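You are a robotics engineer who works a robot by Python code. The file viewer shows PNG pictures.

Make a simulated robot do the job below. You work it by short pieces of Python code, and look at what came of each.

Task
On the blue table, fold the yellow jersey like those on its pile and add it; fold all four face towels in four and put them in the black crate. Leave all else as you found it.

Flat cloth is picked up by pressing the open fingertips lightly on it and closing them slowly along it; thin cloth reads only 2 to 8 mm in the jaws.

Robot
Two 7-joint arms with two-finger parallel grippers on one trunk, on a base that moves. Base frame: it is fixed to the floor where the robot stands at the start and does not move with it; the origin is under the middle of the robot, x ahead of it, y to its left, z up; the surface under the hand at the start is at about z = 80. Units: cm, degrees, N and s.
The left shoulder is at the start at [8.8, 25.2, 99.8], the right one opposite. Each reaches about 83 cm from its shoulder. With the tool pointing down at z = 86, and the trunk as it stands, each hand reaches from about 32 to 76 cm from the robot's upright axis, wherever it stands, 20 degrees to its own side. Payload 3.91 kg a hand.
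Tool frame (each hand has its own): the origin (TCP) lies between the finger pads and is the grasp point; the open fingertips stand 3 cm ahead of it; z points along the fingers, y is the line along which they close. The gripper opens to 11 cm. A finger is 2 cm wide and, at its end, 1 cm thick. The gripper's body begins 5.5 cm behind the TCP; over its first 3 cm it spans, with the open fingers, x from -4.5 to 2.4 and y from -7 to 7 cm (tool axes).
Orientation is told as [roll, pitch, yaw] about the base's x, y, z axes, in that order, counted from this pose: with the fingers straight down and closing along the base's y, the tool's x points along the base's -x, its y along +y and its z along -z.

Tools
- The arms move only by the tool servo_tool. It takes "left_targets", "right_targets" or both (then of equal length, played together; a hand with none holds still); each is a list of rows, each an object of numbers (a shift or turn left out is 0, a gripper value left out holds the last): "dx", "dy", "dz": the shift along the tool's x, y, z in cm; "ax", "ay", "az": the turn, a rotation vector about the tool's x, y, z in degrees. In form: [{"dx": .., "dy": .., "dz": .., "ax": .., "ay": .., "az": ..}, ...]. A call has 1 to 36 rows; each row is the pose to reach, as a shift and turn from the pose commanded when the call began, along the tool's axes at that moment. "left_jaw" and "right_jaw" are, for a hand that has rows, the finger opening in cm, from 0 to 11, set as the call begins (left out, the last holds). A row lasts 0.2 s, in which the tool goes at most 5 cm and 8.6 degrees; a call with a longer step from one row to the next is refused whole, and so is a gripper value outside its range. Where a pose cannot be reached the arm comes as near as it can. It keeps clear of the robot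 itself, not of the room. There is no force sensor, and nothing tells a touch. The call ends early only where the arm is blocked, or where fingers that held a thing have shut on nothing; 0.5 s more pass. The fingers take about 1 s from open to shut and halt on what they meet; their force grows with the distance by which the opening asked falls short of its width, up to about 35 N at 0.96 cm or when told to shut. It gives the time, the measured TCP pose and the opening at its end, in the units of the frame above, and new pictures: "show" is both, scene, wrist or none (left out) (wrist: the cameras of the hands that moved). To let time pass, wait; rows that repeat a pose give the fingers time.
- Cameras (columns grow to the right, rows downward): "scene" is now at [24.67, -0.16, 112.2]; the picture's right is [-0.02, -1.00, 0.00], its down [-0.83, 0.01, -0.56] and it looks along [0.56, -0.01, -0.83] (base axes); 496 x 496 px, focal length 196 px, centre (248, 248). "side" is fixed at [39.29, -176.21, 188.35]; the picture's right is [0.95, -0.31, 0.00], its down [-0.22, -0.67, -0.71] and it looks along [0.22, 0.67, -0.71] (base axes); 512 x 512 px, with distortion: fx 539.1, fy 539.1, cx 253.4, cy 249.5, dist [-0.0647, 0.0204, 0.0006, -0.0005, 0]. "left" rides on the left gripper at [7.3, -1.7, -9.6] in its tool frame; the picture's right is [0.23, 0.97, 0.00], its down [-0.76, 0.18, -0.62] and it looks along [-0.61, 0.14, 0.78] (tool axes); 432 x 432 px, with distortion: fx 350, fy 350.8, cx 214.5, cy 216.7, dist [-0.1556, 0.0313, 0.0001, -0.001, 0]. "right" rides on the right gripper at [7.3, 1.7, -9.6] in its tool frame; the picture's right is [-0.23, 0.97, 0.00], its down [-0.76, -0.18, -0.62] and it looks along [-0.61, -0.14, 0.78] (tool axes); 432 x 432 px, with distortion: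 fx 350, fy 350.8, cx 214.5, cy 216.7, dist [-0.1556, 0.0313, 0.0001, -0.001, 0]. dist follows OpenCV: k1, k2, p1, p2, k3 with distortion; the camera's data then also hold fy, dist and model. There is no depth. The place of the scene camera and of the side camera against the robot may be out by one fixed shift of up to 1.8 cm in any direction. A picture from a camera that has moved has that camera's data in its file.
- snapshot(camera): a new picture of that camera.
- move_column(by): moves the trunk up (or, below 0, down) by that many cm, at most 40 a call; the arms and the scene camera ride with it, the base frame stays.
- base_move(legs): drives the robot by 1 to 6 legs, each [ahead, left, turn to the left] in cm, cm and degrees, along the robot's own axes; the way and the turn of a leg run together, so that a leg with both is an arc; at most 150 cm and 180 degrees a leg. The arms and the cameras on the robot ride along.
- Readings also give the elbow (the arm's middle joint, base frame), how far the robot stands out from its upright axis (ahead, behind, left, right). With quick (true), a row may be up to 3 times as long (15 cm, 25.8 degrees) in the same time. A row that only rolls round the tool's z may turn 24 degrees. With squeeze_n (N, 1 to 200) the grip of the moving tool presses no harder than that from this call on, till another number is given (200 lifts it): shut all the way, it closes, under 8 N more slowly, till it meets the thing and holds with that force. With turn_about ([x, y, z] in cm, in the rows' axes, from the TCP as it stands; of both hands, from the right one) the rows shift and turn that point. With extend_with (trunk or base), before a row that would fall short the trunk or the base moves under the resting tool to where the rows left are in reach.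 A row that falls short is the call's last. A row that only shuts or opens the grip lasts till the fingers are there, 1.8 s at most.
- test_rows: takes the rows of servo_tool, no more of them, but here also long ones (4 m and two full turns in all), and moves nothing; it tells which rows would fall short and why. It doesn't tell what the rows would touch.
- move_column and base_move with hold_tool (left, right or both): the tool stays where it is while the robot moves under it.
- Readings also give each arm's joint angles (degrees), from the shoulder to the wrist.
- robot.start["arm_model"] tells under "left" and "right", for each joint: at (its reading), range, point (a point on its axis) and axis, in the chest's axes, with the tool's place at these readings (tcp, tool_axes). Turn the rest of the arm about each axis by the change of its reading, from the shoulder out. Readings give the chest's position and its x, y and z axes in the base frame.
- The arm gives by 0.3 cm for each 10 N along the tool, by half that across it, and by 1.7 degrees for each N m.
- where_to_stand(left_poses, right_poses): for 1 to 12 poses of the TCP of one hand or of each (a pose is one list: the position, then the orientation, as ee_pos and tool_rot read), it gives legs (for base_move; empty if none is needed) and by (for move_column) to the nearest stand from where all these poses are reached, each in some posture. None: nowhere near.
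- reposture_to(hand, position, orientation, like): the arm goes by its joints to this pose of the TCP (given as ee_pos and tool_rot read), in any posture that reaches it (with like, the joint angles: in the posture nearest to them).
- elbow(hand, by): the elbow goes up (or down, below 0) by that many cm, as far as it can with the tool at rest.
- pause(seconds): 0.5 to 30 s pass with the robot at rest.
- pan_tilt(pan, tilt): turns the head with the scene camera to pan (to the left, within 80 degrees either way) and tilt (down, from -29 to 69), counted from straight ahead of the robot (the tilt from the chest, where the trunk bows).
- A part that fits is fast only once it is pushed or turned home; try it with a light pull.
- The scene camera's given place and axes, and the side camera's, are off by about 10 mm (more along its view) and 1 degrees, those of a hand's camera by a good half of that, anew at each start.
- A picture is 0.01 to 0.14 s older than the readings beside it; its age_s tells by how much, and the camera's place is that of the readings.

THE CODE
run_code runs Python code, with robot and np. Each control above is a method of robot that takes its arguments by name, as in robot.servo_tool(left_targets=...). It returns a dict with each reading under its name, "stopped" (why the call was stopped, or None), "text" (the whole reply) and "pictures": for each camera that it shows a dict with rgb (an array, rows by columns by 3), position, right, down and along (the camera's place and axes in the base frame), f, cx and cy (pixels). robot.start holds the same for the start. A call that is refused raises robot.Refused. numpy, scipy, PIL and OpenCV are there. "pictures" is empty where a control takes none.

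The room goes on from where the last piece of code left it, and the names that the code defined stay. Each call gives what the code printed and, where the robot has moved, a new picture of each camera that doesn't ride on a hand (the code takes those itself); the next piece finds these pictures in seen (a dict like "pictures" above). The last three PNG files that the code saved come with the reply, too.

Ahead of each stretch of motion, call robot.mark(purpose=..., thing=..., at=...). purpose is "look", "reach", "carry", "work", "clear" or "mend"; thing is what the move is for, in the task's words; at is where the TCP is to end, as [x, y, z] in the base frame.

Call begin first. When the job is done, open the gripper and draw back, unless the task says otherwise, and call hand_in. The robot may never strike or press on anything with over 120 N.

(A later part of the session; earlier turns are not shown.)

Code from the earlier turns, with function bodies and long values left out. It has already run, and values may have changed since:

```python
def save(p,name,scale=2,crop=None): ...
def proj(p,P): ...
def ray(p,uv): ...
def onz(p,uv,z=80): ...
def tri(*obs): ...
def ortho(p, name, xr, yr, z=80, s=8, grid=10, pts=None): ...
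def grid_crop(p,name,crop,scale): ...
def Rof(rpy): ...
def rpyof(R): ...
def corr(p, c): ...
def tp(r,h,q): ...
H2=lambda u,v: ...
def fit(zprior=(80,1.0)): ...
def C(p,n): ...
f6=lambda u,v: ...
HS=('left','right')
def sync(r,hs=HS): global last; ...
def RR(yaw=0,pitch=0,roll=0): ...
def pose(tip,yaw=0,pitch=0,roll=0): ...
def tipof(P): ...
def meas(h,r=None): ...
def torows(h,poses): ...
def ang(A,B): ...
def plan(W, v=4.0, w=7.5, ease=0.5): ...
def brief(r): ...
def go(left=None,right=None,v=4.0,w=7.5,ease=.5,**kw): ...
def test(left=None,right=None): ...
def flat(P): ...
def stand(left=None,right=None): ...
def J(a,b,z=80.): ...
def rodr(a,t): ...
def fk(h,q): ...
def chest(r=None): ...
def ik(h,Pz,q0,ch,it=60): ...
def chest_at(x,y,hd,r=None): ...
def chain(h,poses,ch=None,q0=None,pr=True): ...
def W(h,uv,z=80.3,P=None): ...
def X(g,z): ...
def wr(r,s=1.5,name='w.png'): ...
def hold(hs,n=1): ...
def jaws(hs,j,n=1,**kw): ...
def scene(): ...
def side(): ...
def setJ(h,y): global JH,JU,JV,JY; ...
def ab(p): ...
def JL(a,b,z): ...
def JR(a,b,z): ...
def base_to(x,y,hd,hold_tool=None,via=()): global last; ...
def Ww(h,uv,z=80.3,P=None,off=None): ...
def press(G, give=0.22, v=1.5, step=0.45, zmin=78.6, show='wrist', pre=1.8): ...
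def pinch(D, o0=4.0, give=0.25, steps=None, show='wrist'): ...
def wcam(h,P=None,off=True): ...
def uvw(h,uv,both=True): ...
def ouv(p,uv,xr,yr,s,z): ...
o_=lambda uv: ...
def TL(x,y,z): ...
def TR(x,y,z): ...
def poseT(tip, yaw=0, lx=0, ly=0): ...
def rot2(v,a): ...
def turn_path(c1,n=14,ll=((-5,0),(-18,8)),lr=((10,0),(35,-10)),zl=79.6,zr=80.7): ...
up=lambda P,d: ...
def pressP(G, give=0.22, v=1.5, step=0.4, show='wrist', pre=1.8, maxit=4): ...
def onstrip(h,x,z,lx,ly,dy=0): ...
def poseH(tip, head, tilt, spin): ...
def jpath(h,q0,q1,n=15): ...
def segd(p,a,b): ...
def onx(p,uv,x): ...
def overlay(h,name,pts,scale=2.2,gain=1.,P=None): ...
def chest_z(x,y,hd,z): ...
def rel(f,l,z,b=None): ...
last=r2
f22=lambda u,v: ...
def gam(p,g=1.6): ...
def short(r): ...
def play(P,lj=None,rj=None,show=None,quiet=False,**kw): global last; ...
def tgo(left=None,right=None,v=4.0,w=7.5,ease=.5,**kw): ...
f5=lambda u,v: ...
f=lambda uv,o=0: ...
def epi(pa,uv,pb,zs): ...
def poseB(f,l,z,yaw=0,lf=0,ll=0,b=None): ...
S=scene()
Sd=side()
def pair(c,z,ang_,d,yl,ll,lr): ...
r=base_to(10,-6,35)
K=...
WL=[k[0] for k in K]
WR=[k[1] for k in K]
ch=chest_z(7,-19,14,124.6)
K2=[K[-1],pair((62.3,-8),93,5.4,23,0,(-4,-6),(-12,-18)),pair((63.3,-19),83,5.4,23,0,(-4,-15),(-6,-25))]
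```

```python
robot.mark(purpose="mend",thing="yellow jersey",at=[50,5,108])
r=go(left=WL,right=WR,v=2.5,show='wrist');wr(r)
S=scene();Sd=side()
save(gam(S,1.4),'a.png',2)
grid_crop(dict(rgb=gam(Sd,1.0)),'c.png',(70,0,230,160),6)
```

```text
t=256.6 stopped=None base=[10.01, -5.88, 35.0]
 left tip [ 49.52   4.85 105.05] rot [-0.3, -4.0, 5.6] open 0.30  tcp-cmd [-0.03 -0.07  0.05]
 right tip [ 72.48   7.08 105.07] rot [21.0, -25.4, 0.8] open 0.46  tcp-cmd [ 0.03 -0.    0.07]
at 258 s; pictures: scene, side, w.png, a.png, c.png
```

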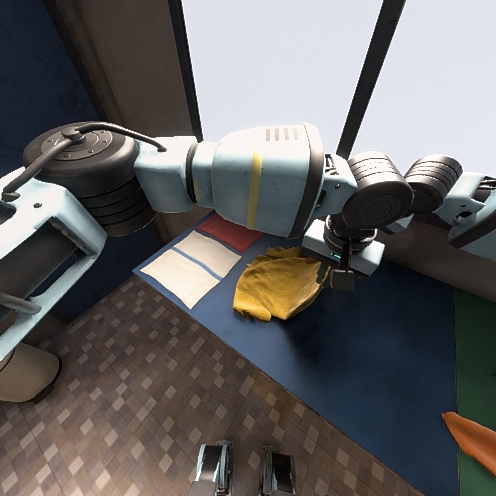

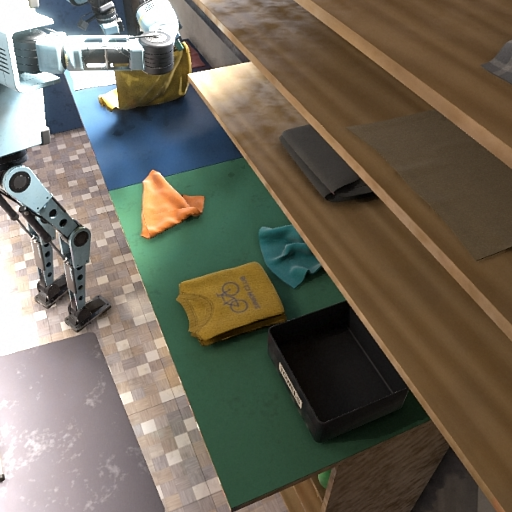

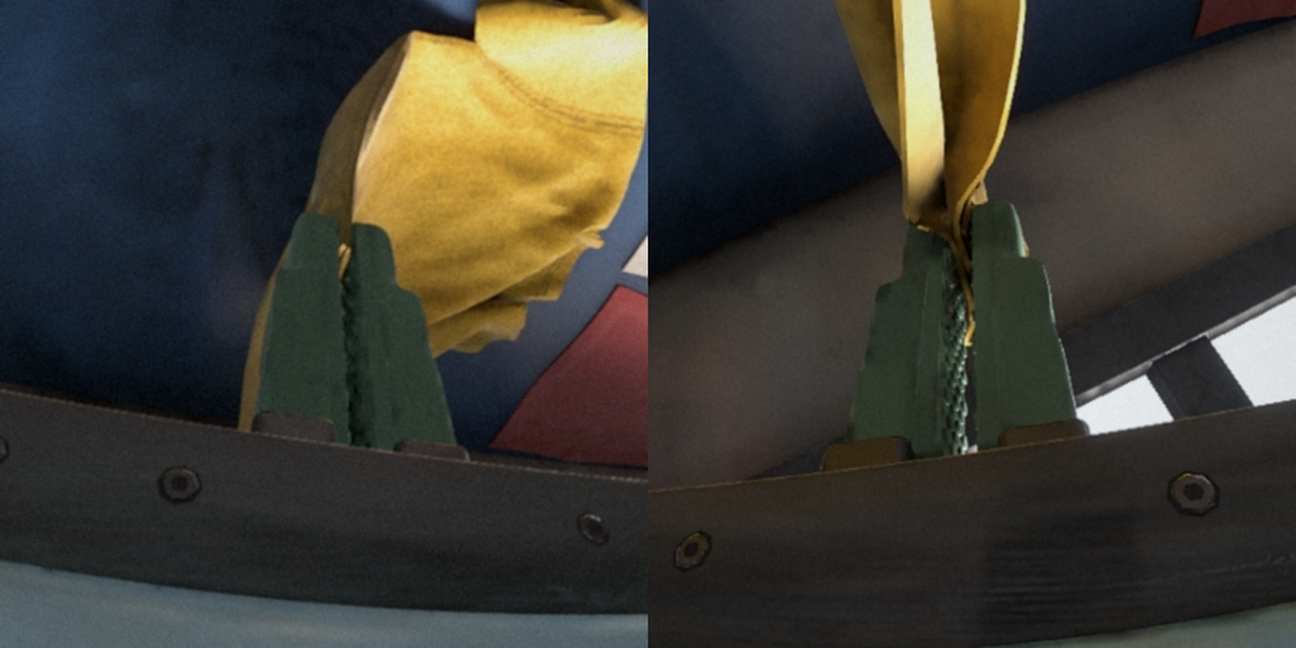

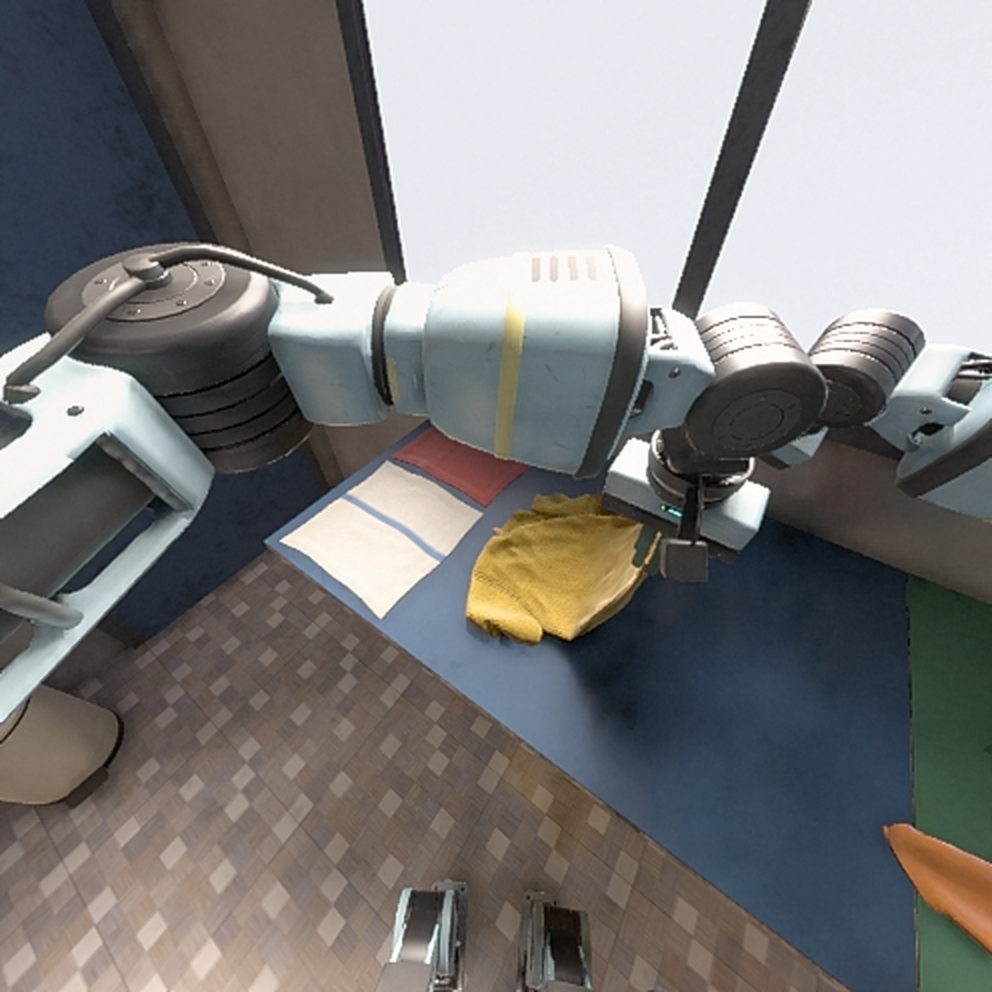

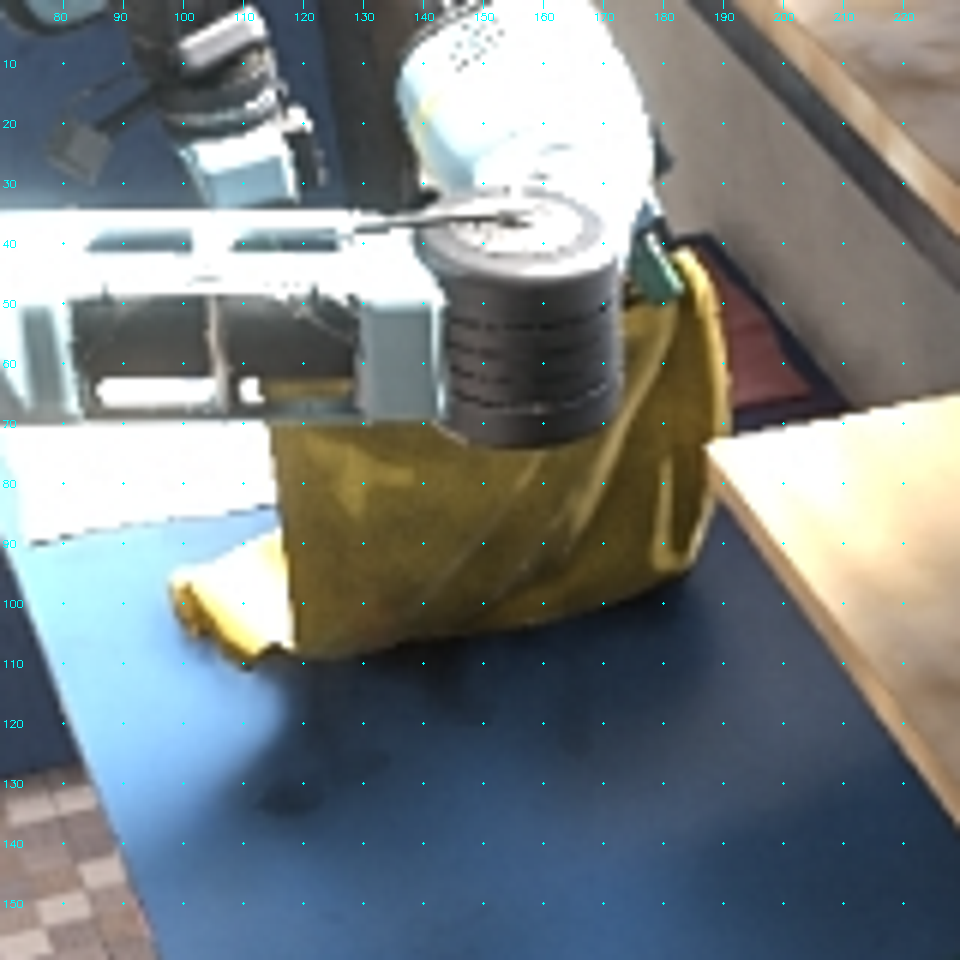

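```python
ortho(dict(S,rgb=gam(S,1.3)),'o.png',(28,85),(-10,45),z=80.5,s=14,grid=5)
r=base_to(9,-19,15,hold_tool='both')
print(last['left_elbow'],last['right_elbow'])
S=scene();ortho(dict(S,rgb=gam(S,1.3)),'o2.png',(28,85),(-10,45),z=80.5,s=14,grid=5)
```

```text
[[-6.493037157400277, -11.522323026596911, -20.0]]
t=261.5 stopped=None base=[8.46, -18.89, 15.0]
 left tip [ 49.33   5.01 105.03] rot [-0.5, -3.9, 5.5] open 0.30  tcp-cmd [0. 0. 0.]
 right tip [ 72.25   7.22 104.99] rot [21.3, -25.7, 0.5] open 0.46  tcp-cmd [0. 0. 0.]
[28.02, 28.6, 129.2] [46.11, -26.31, 122.29]
at 262 s; pictures: scene, side, o.png, o2.png
```

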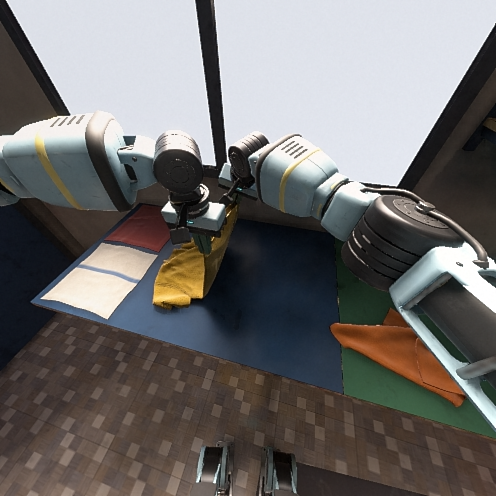

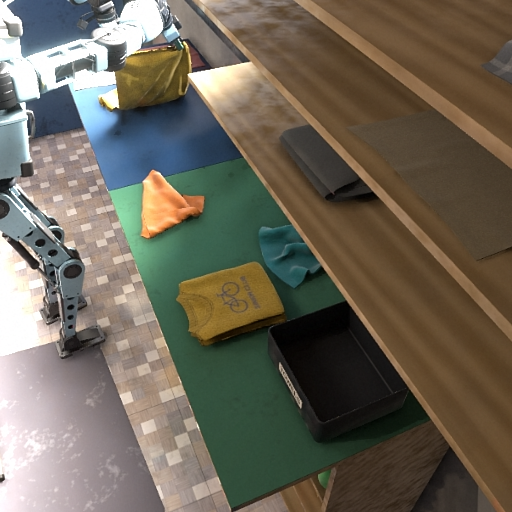

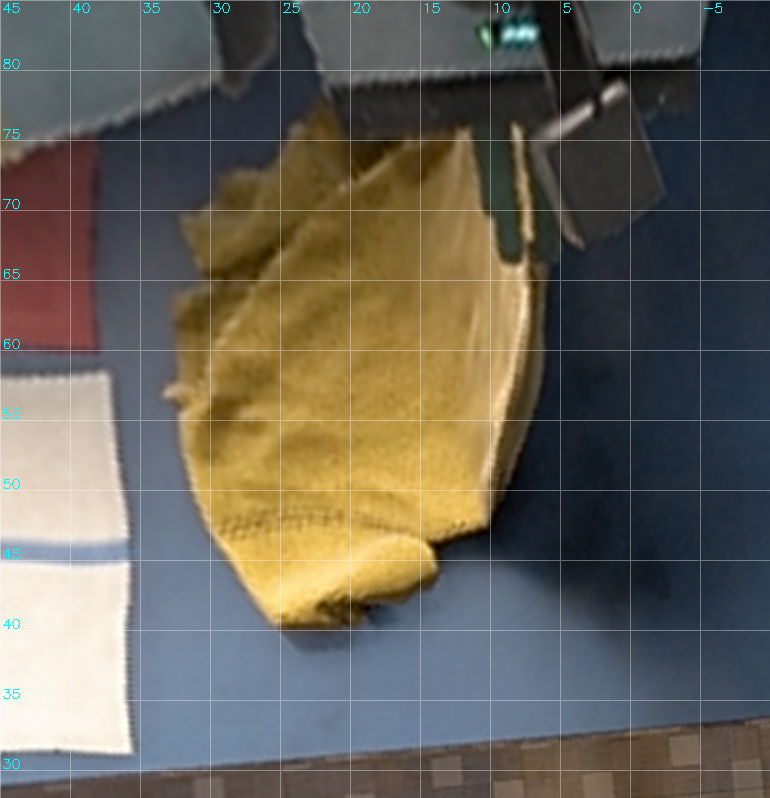

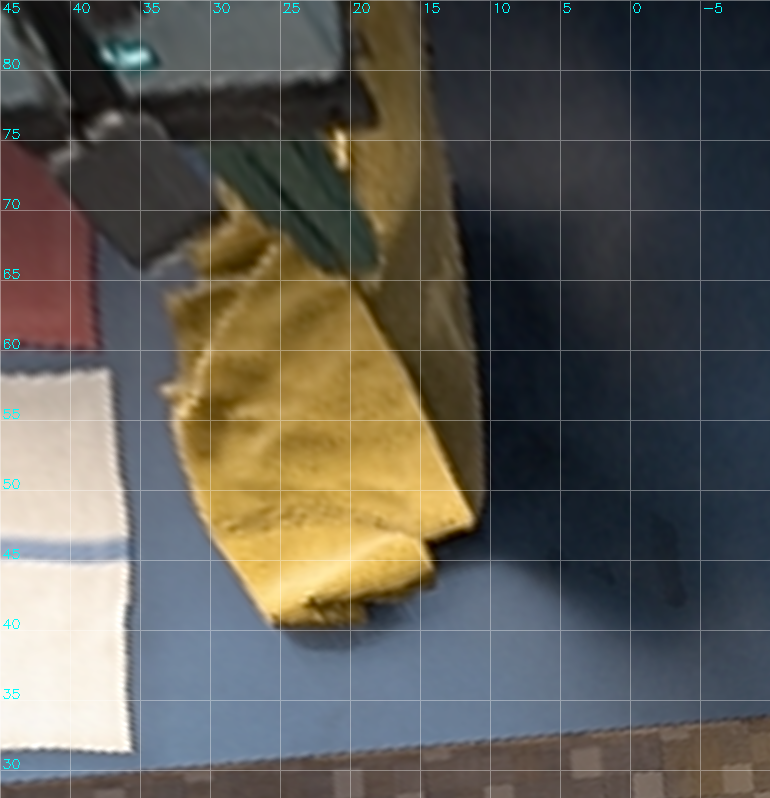

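```python
robot.mark(purpose="mend",thing="yellow jersey",at=[51,-21,85])
K2=[pair((61.6,-8),94,5,23,0,(-4,-6),(-14,-20)),pair((62.4,-20.5),82.8,4.5,23,0,(-4,-14),(-8,-28))]
WL=[k[0] for k in K2];WR=[k[1] for k in K2]
chain('left',WL);chain('right',WR)
r=tgo(left=WL,right=WR,v=2.8,show='wrist');wr(r)
S=scene();Sd=side()
ortho(dict(S,rgb=gam(S,1.3)),'o.png',(30,88),(-30,40),z=80.5,s=14,grid=5)
grid_crop(dict(rgb=gam(Sd,1.0)),'c.png',(80,40,240,200),6)
```

```text
left [50. -9. 94.] q [ 103.    7. -106.   93.   84.  -79.   77.] err 0.0 elbow [ 36.  16. 124.] wrist [ 49. -11. 116.]
left [ 51. -21.  83.] q [  83.  -22. -108.   55.   73.  -83.   73.] err 0.0 elbow [ 35.  -1. 114.] wrist [ 49. -27. 104.]
right [73. -7. 94.] q [ 86.  13. -79.  57.  72. -64.  53.] err 0.0 elbow [ 49. -39. 116.] wrist [ 68. -14. 114.]
right [ 74. -20.  83.] q [ 72.  26. -73.  54.  86. -54.  29.] err 0.0 elbow [ 47. -47. 110.] wrist [ 71. -30. 102.]
left hand would fall short: row 12, 13 (row 12: the arm would meet the robot's body; short by 0.9 cm and 0.0 degrees; no clear posture reaches the last pose from here; it does with the base -7.1 cm ahead and -7.1 to the left; it does with the tool turned by [-15.0, -1.0, -1.0] degrees about the base axes; with extend_with the robot looks for a place from which the rows are in reach)
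Traceback (most recent call last):
  File "code115", line 6, in <module>
    r=tgo(left=WL,right=WR,v=2.8,show='wrist');wr(r)
  File "code84", line 21, in tgo
    if 'short' in t: print(t);raise RuntimeError('not in reach')
                              ^^^^^^^^^^^^^^^^^^^^^^^^^^^^^^^^^^
RuntimeError: not in reach
at 262 s; pictures: scene, side
```

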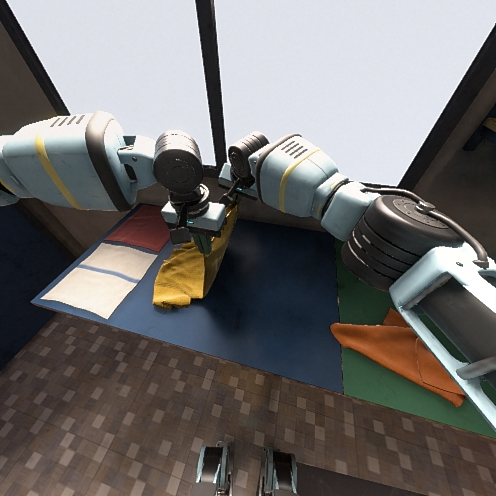

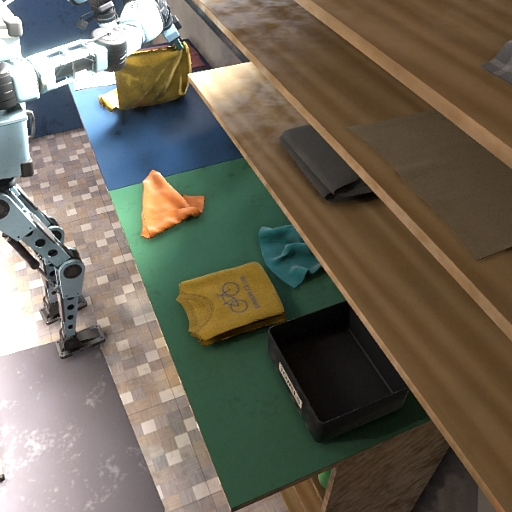

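```python
K2=[pair((61.6,-8),94,5,23,0,(-4,-2),(-14,-20)),pair((62.4,-20),82.6,4.5,23,0,(-4,-5),(-8,-28))]
WL=[k[0] for k in K2];WR=[k[1] for k in K2]
r=tgo(left=WL,right=WR,v=2.8,show='wrist');wr(r)
S=scene();Sd=side()
ortho(dict(S,rgb=gam(S,1.3)),'o.png',(30,88),(-30,40),z=80.5,s=14,grid=5)
grid_crop(dict(rgb=gam(Sd,1.0)),'c.png',(80,40,240,200),6)
```

```text
t=264.8 stopped=None base=[8.45, -18.89, 15.0]
 left tip [ 50.86 -20.94  82.57] rot [4.7, -4.5, 4.2] open 0.30  tcp-cmd [-0.09 -0.04 -0.03]
 right tip [ 73.79 -19.06  82.56] rot [27.7, -9.7, 1.9] open 0.46  tcp-cmd [-0.07  0.03 -0.04]
at 265 s; pictures: scene, side, w.png, o.png, c.png
```

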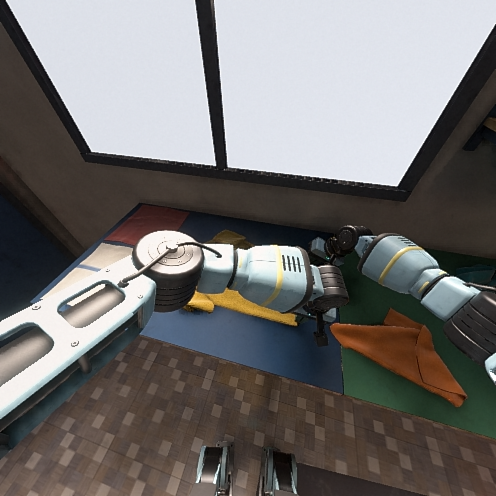

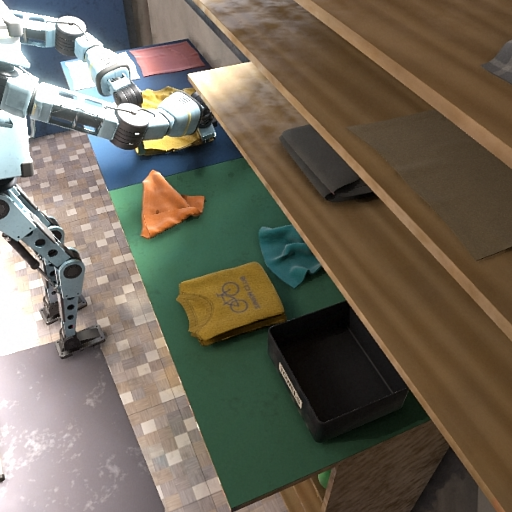

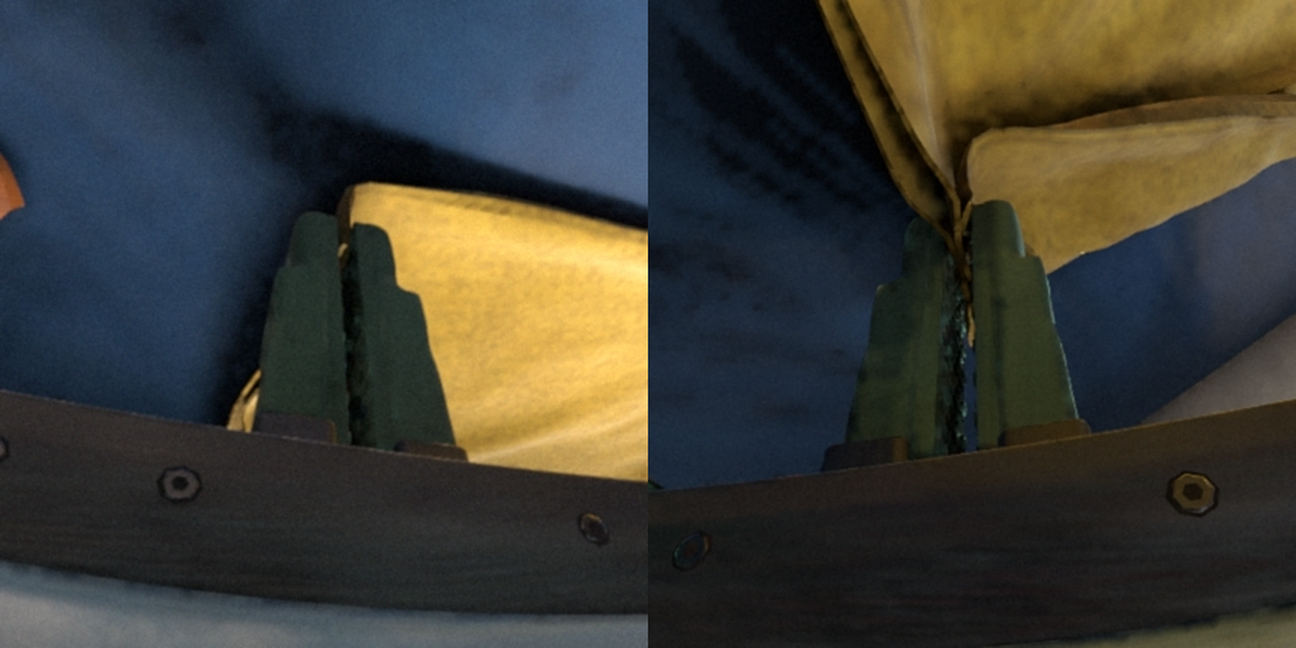

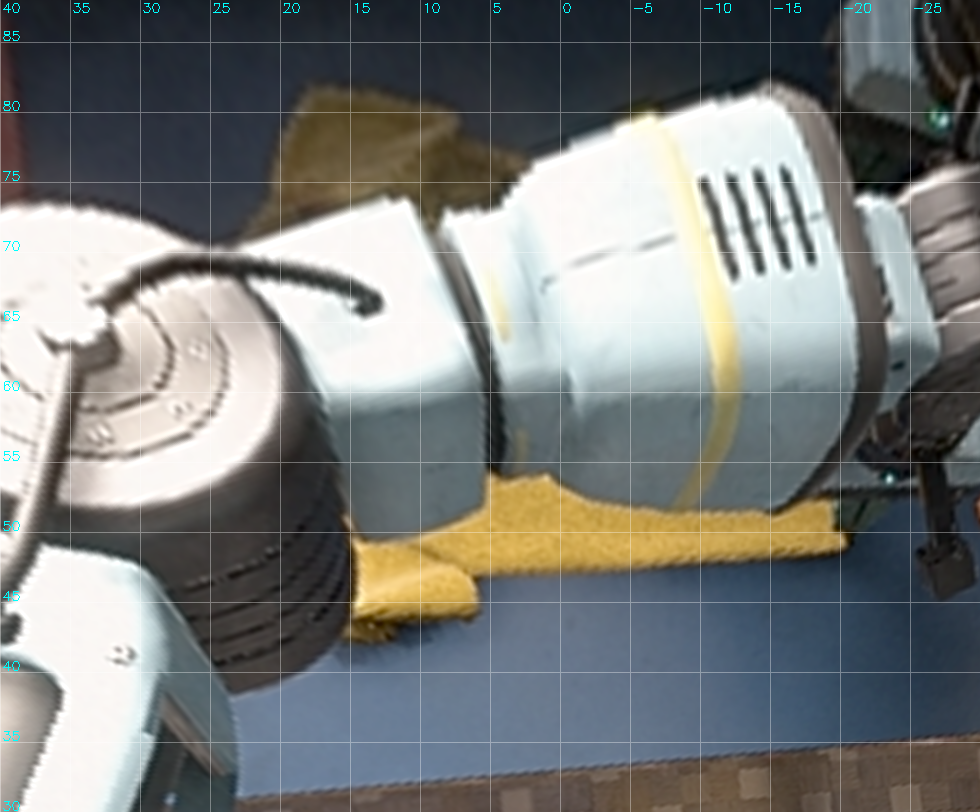

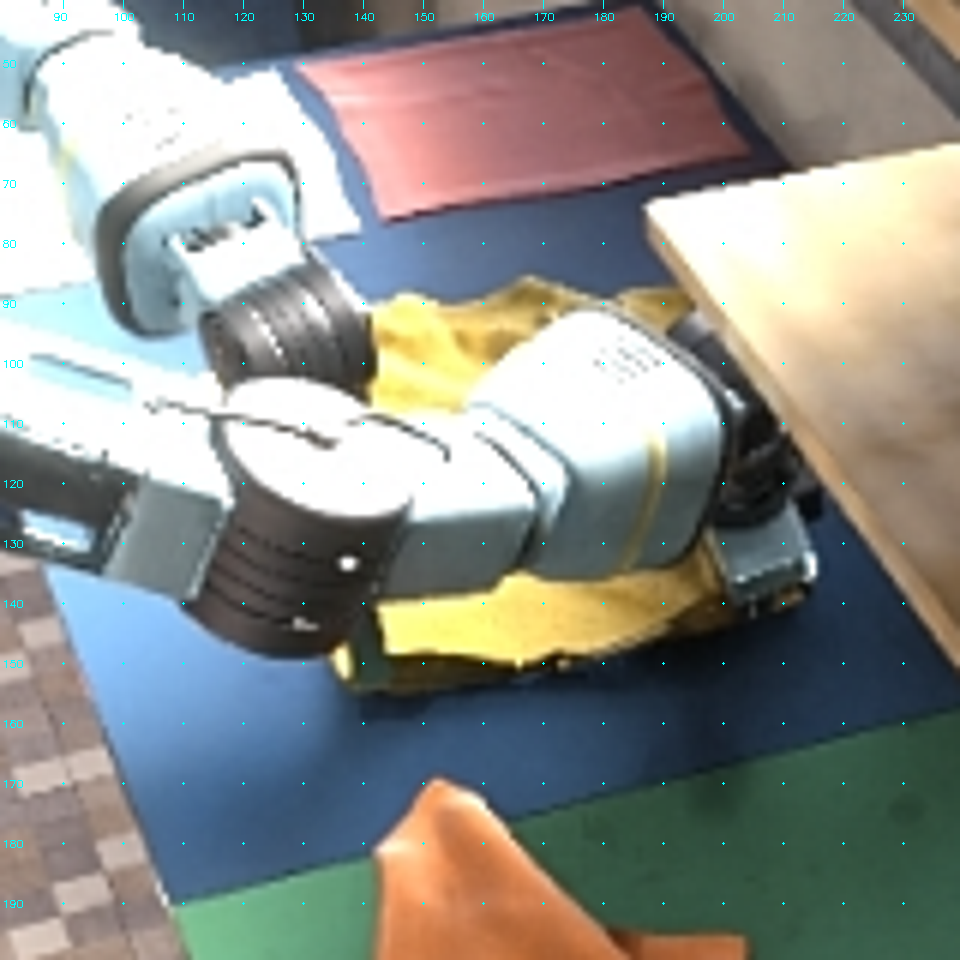

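```python
robot.mark(purpose="clear",thing="yellow jersey",at=[45,10,103])
jaws(HS,2.6,quiet=True)
WL=[poseT((51,-22.0,84.5),4.5,-4,-3),poseT((50,-18,93),-5,-4,0),poseT((48,16,102),-70,-5,10)]
WR=[poseT((74,-22,84),4.5,-8,-28),poseT((71,-26,93),-10,-8,-22),poseT((55,-42,100),-70,-5,-10)]
r=tgo(left=WL,right=WR)
r=base_to(12,1,5)
S=scene();ortho(dict(S,rgb=gam(S,1.3)),'o.png',(35,88),(-30,35),z=80.5,s=16,grid=5)
```

```text
t=269.0 stopped=None base=[8.45, -18.89, 15.0]
 left tip [ 47.95  16.07 101.97] rot [1.2, -11.3, -70.2] open 2.59  tcp-cmd [-0.05  0.08 -0.03]
 right tip [ 54.96 -41.98 100.02] rot [8.0, 7.7, -69.5] open 2.56  tcp-cmd [-0.03  0.02  0.02]
[[6.958758744219708, 18.995475801469745, -10.0]]
t=271.7 stopped=None base=[12.49, 0.73, 5.1]
 left tip [ 57.01  28.68 101.98] rot [1.2, -11.1, -80.1] open 2.59  tcp-cmd [0. 0. 0.]
 right tip [ 53.87 -29.59 100.  ] rot [8.0, 7.7, -79.3] open 2.56  tcp-cmd [0. 0. 0.]
at 272 s; pictures: scene, side, o.png
```

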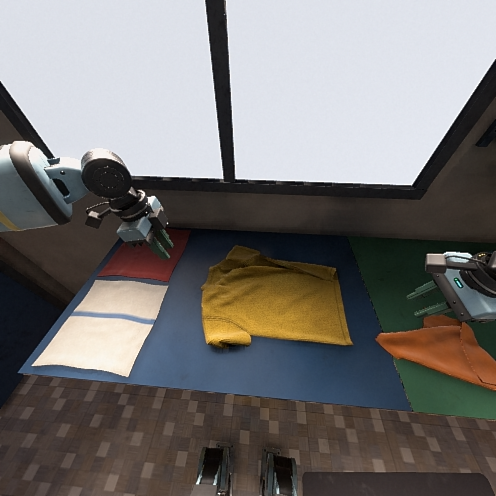

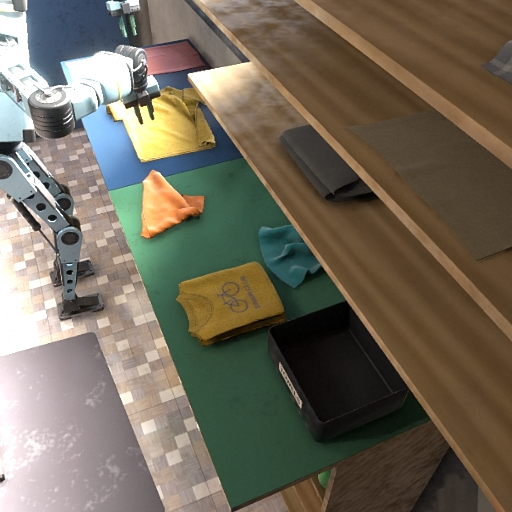

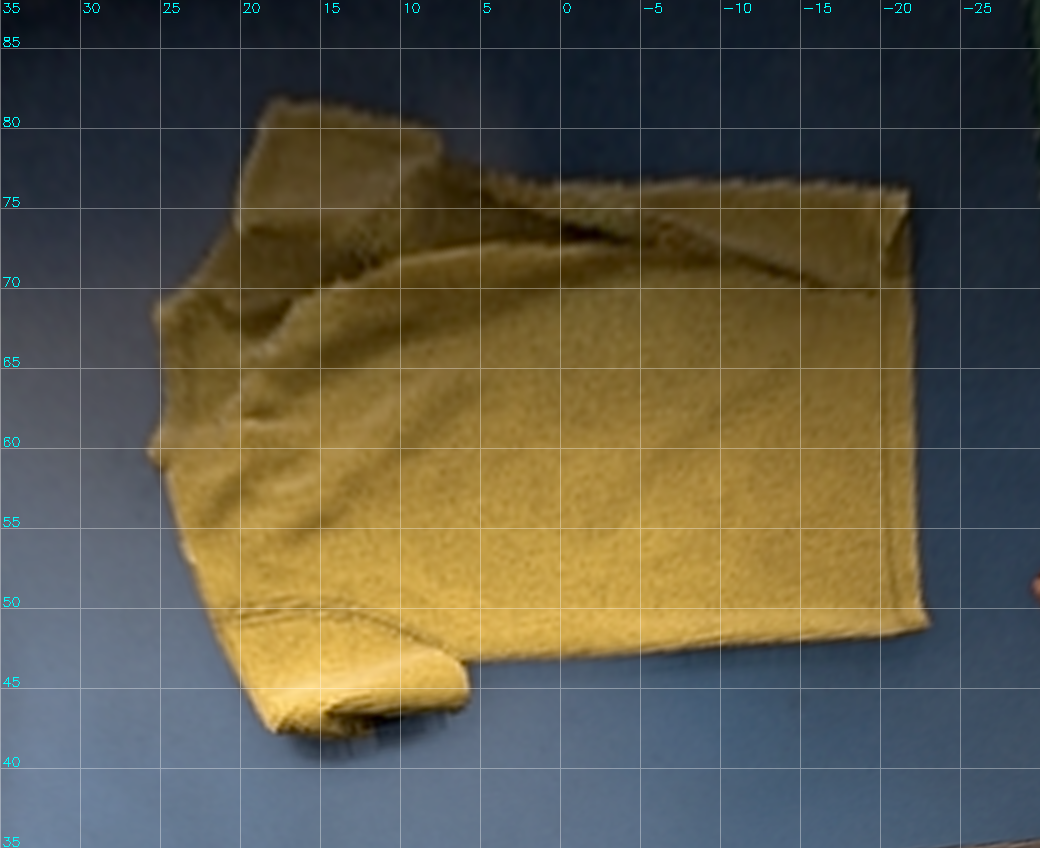

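```python
robot.mark(purpose="reach",thing="yellow jersey",at=[77,14,95])
r=robot.move_column(by=-19,hold_tool='both');sync(r);print(brief(r),r['chest position'])
S=scene();ortho(dict(S,rgb=gam(S,1.5)),'o.png',(35,88),(-30,35),z=80.5,s=16,grid=5)
r=tgo(left=poseT((75,16,93),-85,-8,0),lj=4.0,show='wrist')
save(gam(r['pictures']['left'],1.3),'w.png',2.2)
```

```text
t=275.1 stopped=None base=[12.49, 0.74, 5.1]
 left tip [ 56.99  28.67 102.13] rot [1.2, -11.0, -80.2] open 2.59  tcp-cmd [0. 0. 0.]
 right tip [ 53.79 -29.65 100.12] rot [8.0, 8.0, -79.1] open 2.56  tcp-cmd [0. 0. 0.] [18.57, 1.6, 105.48]
t=276.9 stopped=None base=[12.49, 0.74, 5.1]
 left tip [74.97 15.98 92.96] rot [8.0, -1.0, -85.2] open 4.00  tcp-cmd [-0.03  0.   -0.04]
 right tip [ 53.87 -29.59 100.03] rot [7.9, 7.9, -79.1] open 2.56  tcp-cmd [ 0.08  0.06 -0.09]
at 277 s; pictures: scene, side, o.png, w.png
```

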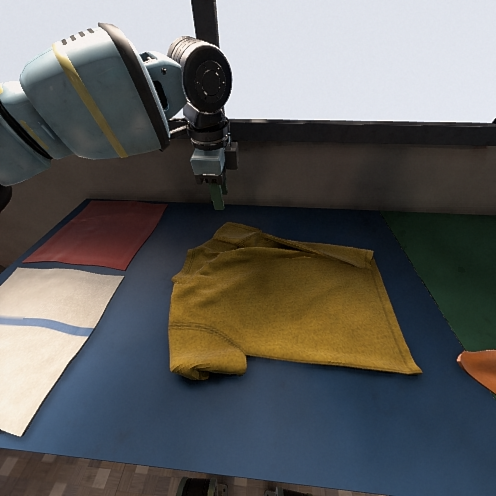

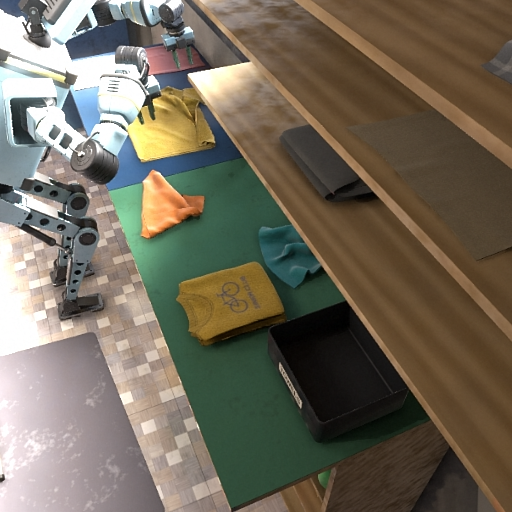

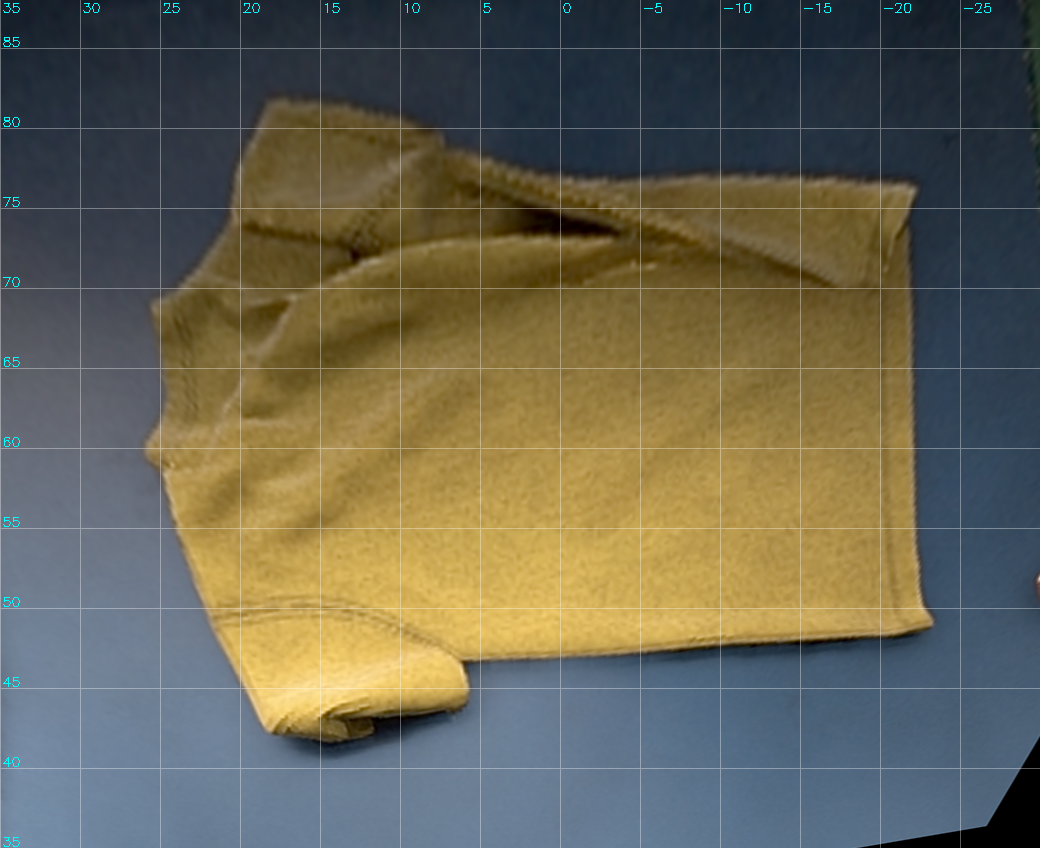

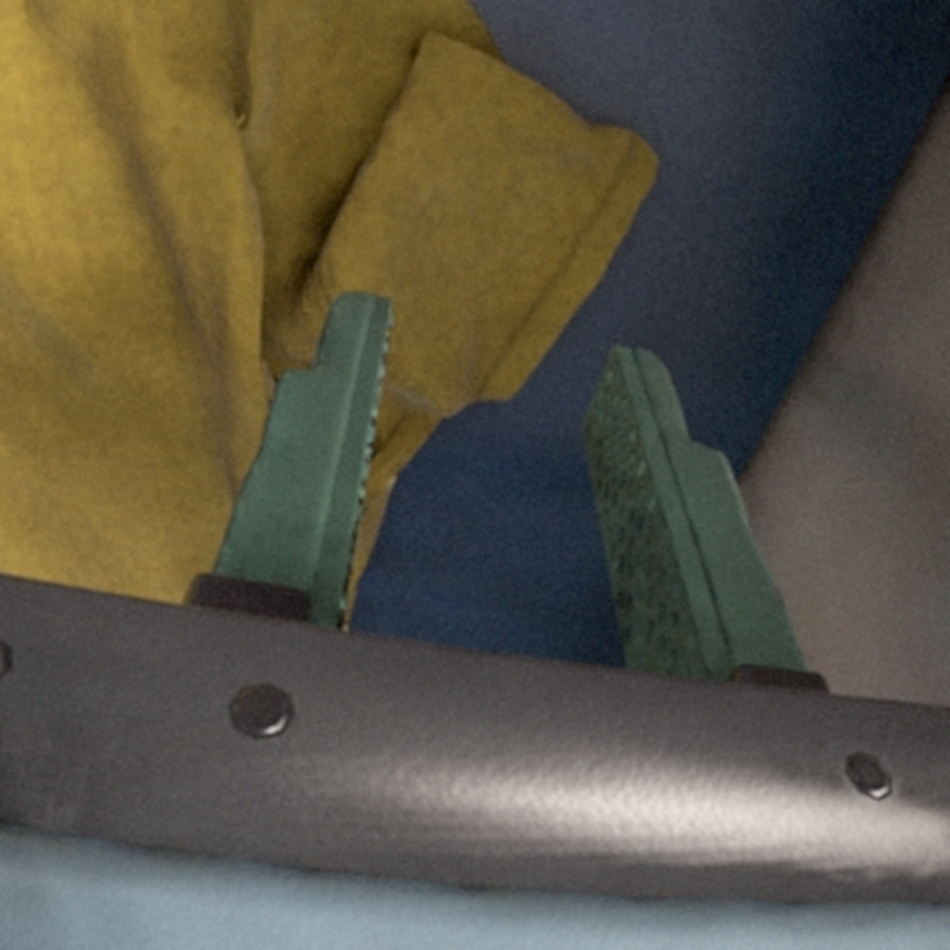

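```python
L=wcam('left',off=False)
ortho(dict(L,rgb=gam(L,1.5)),'o.png',(62,88),(-2,26),z=80.3,s=32,grid=2)
S=scene();grid_crop(dict(rgb=gam(S,1.8)),'a.png',(170,205,330,300),7)
grid_crop(dict(rgb=gam(S,1.2)),'b.png',(160,310,270,395),9)
```

```text
at 277 s; pictures: o.png, a.png, b.png
```

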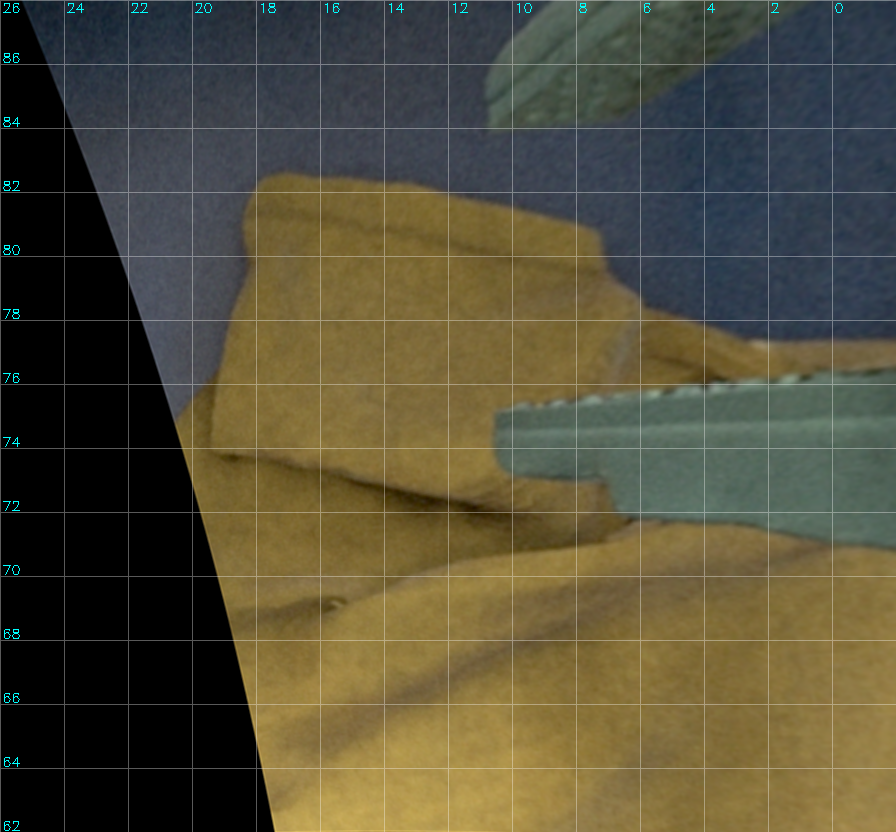

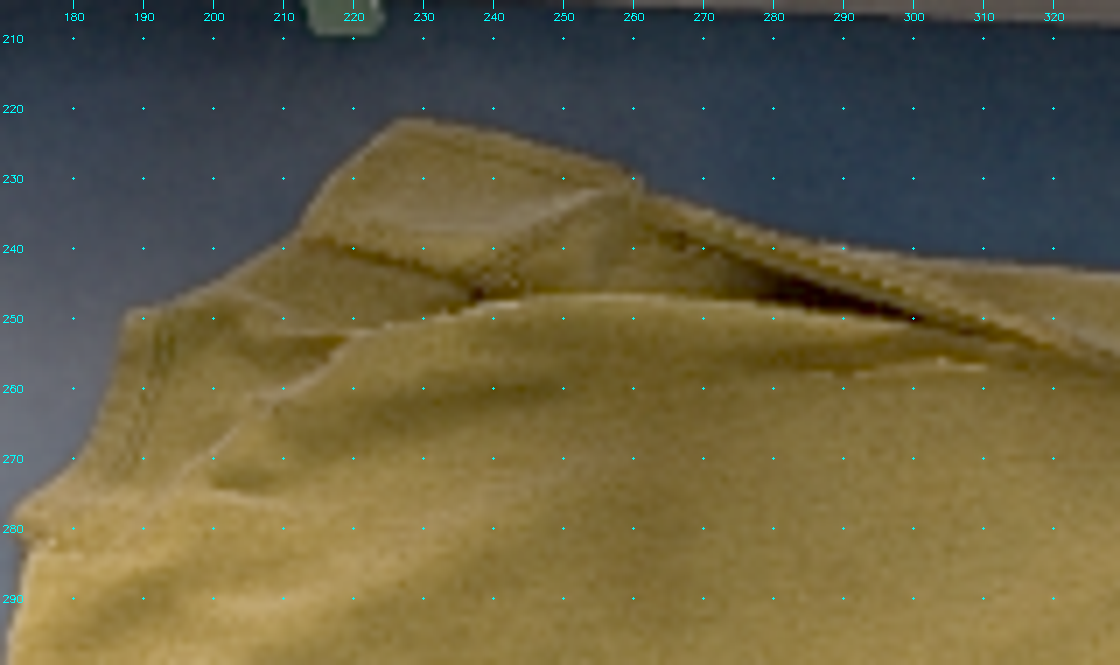

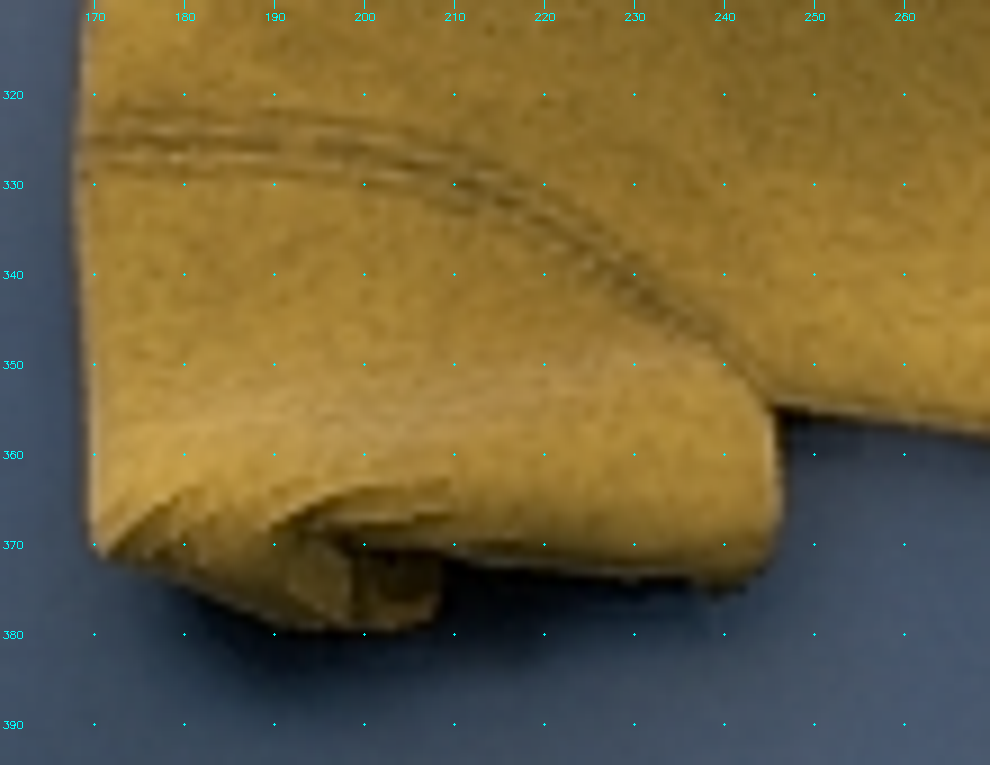

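```python
print('wall base told',[onz(L,((u+.5)/2.2-.5,(v+.5)/2.2-.5),79.6).round(1) for u,v in [(745,470),(945,95)]])
robot.mark(purpose="reach",thing="yellow jersey",at=[81.5,16.5,83])
u=np.array([.77,.64]);w_=np.array([-.64,.77])
ln=15*w_+2*u
G=poseT((81.8,16.4,80.1),-50,*ln)
chain('left',[G])
r=tgo(left=up(G,4.5),lj=3.6,show='wrist')
L2=wcam('left',off=False)
save(gam(r['pictures']['left'],1.3),'w.png',1.5)
ortho(dict(L2,rgb=gam(L2,1.5)),'o.png',(72,88),(6,24),z=80.3,s=45,grid=2)
```

```text
wall base told [array([93.7,  5.6, 79.6]), array([92.2, 23.4, 79.6])]
left [82. 16. 80.] q [119.  12. -87.  47.  93. -76. -21.] err 0.0 elbow [ 51.  34. 102.] wrist [ 79.  21. 101.]
t=278.6 stopped=None base=[12.49, 0.74, 5.1]
 left tip [81.82 16.45 84.5 ] rot [-2.2, -15.3, -49.3] open 3.60  tcp-cmd [ 0.01  0.06 -0.11]
 right tip [ 53.87 -29.61 100.02] rot [7.9, 7.9, -79.1] open 2.56  tcp-cmd [ 0.08  0.04 -0.1 ]
at 279 s; pictures: scene, side, w.png, o.png
```

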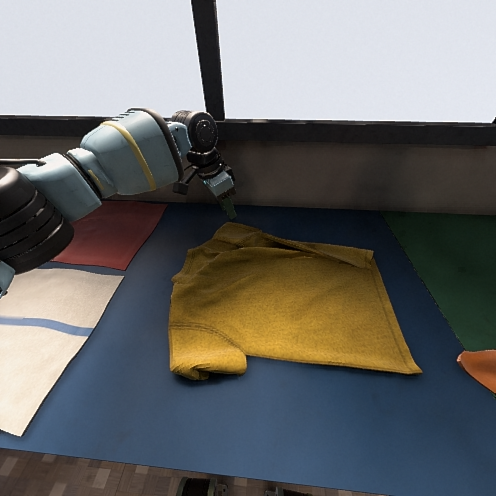

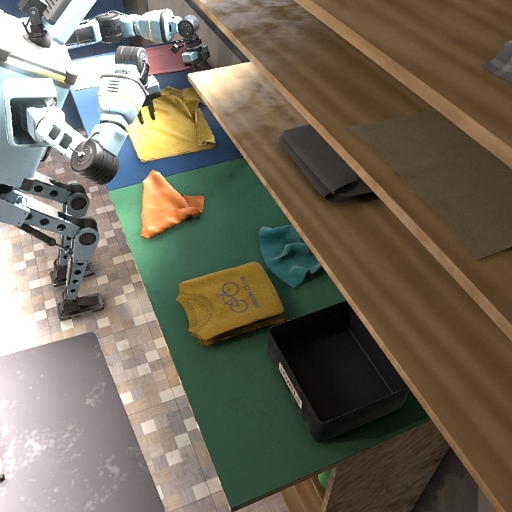

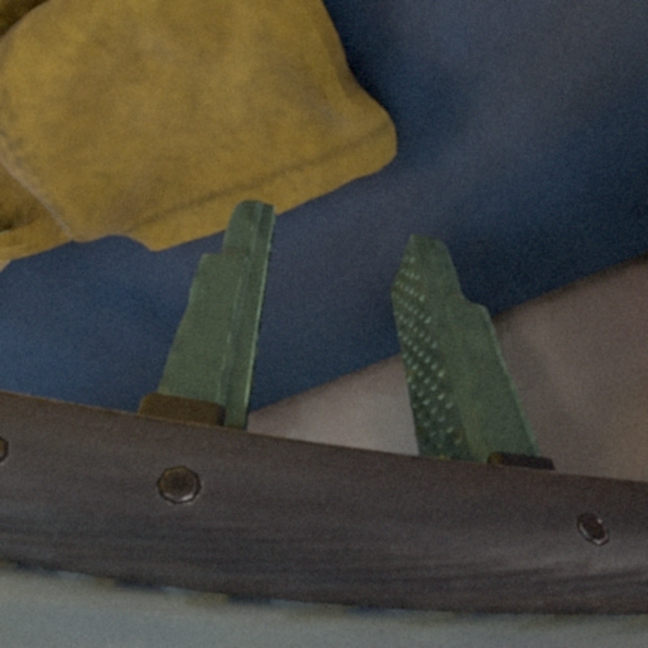

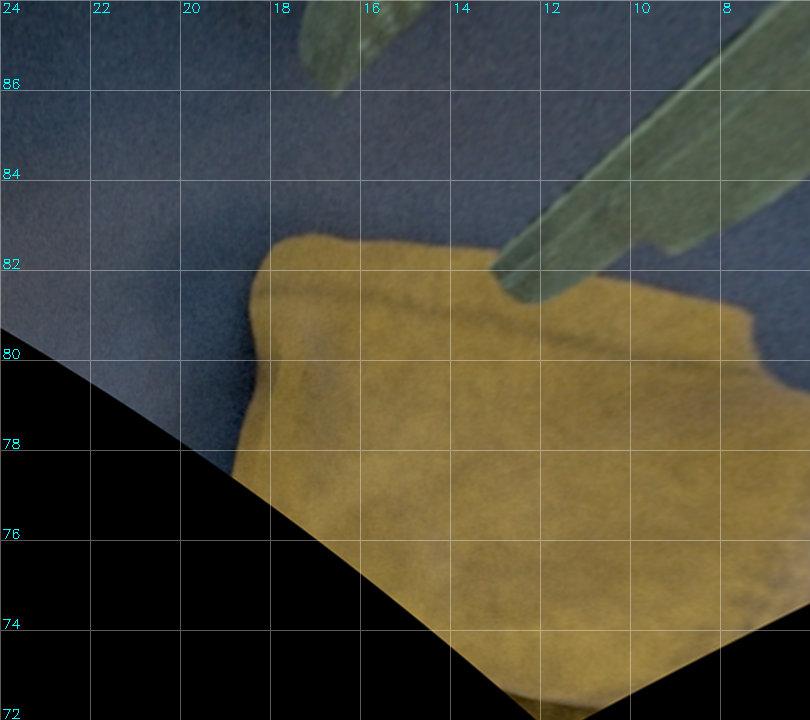

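```python
G=poseT((81.9,16.6,80.1),-50,*(13*w_+5*u))
play(plan({'left':[up(G,1.8)]}),lj=4.0,quiet=True)
r=pressP({'left':G},pre=.8);im0=r['pictures']['left']['rgb']
r=pinch({'left':-1.3*u},o0=4.0,give=.3);im1=r['pictures']['left']['rgb']
save(gam(np.hstack([im0,im1]),1.3),'w.png',1.5)
```

```text
t=280.2 stopped=None base=[12.49, 0.74, 5.1]
 left tip [82.01 16.64 80.25] rot [-4.7, -13.3, -49.3] open 4.00  tcp-cmd [0.08 0.04 0.37]
 right tip [ 53.79 -29.59 100.05] rot [8.0, 7.9, -79.1] open 2.56  tcp-cmd [ 0.    0.06 -0.07]
t=282.5 stopped=None base=[12.49, 0.74, 5.1]
 left tip [81.   15.76 80.17] rot [-5.2, -13.1, -49.1] open 0.38  tcp-cmd [ 0.09 -0.    0.22]
 right tip [ 53.83 -29.59 100.03] rot [8.0, 7.9, -79.1] open 2.56  tcp-cmd [ 0.04  0.06 -0.09]
at 283 s; pictures: scene, side, w.png
```

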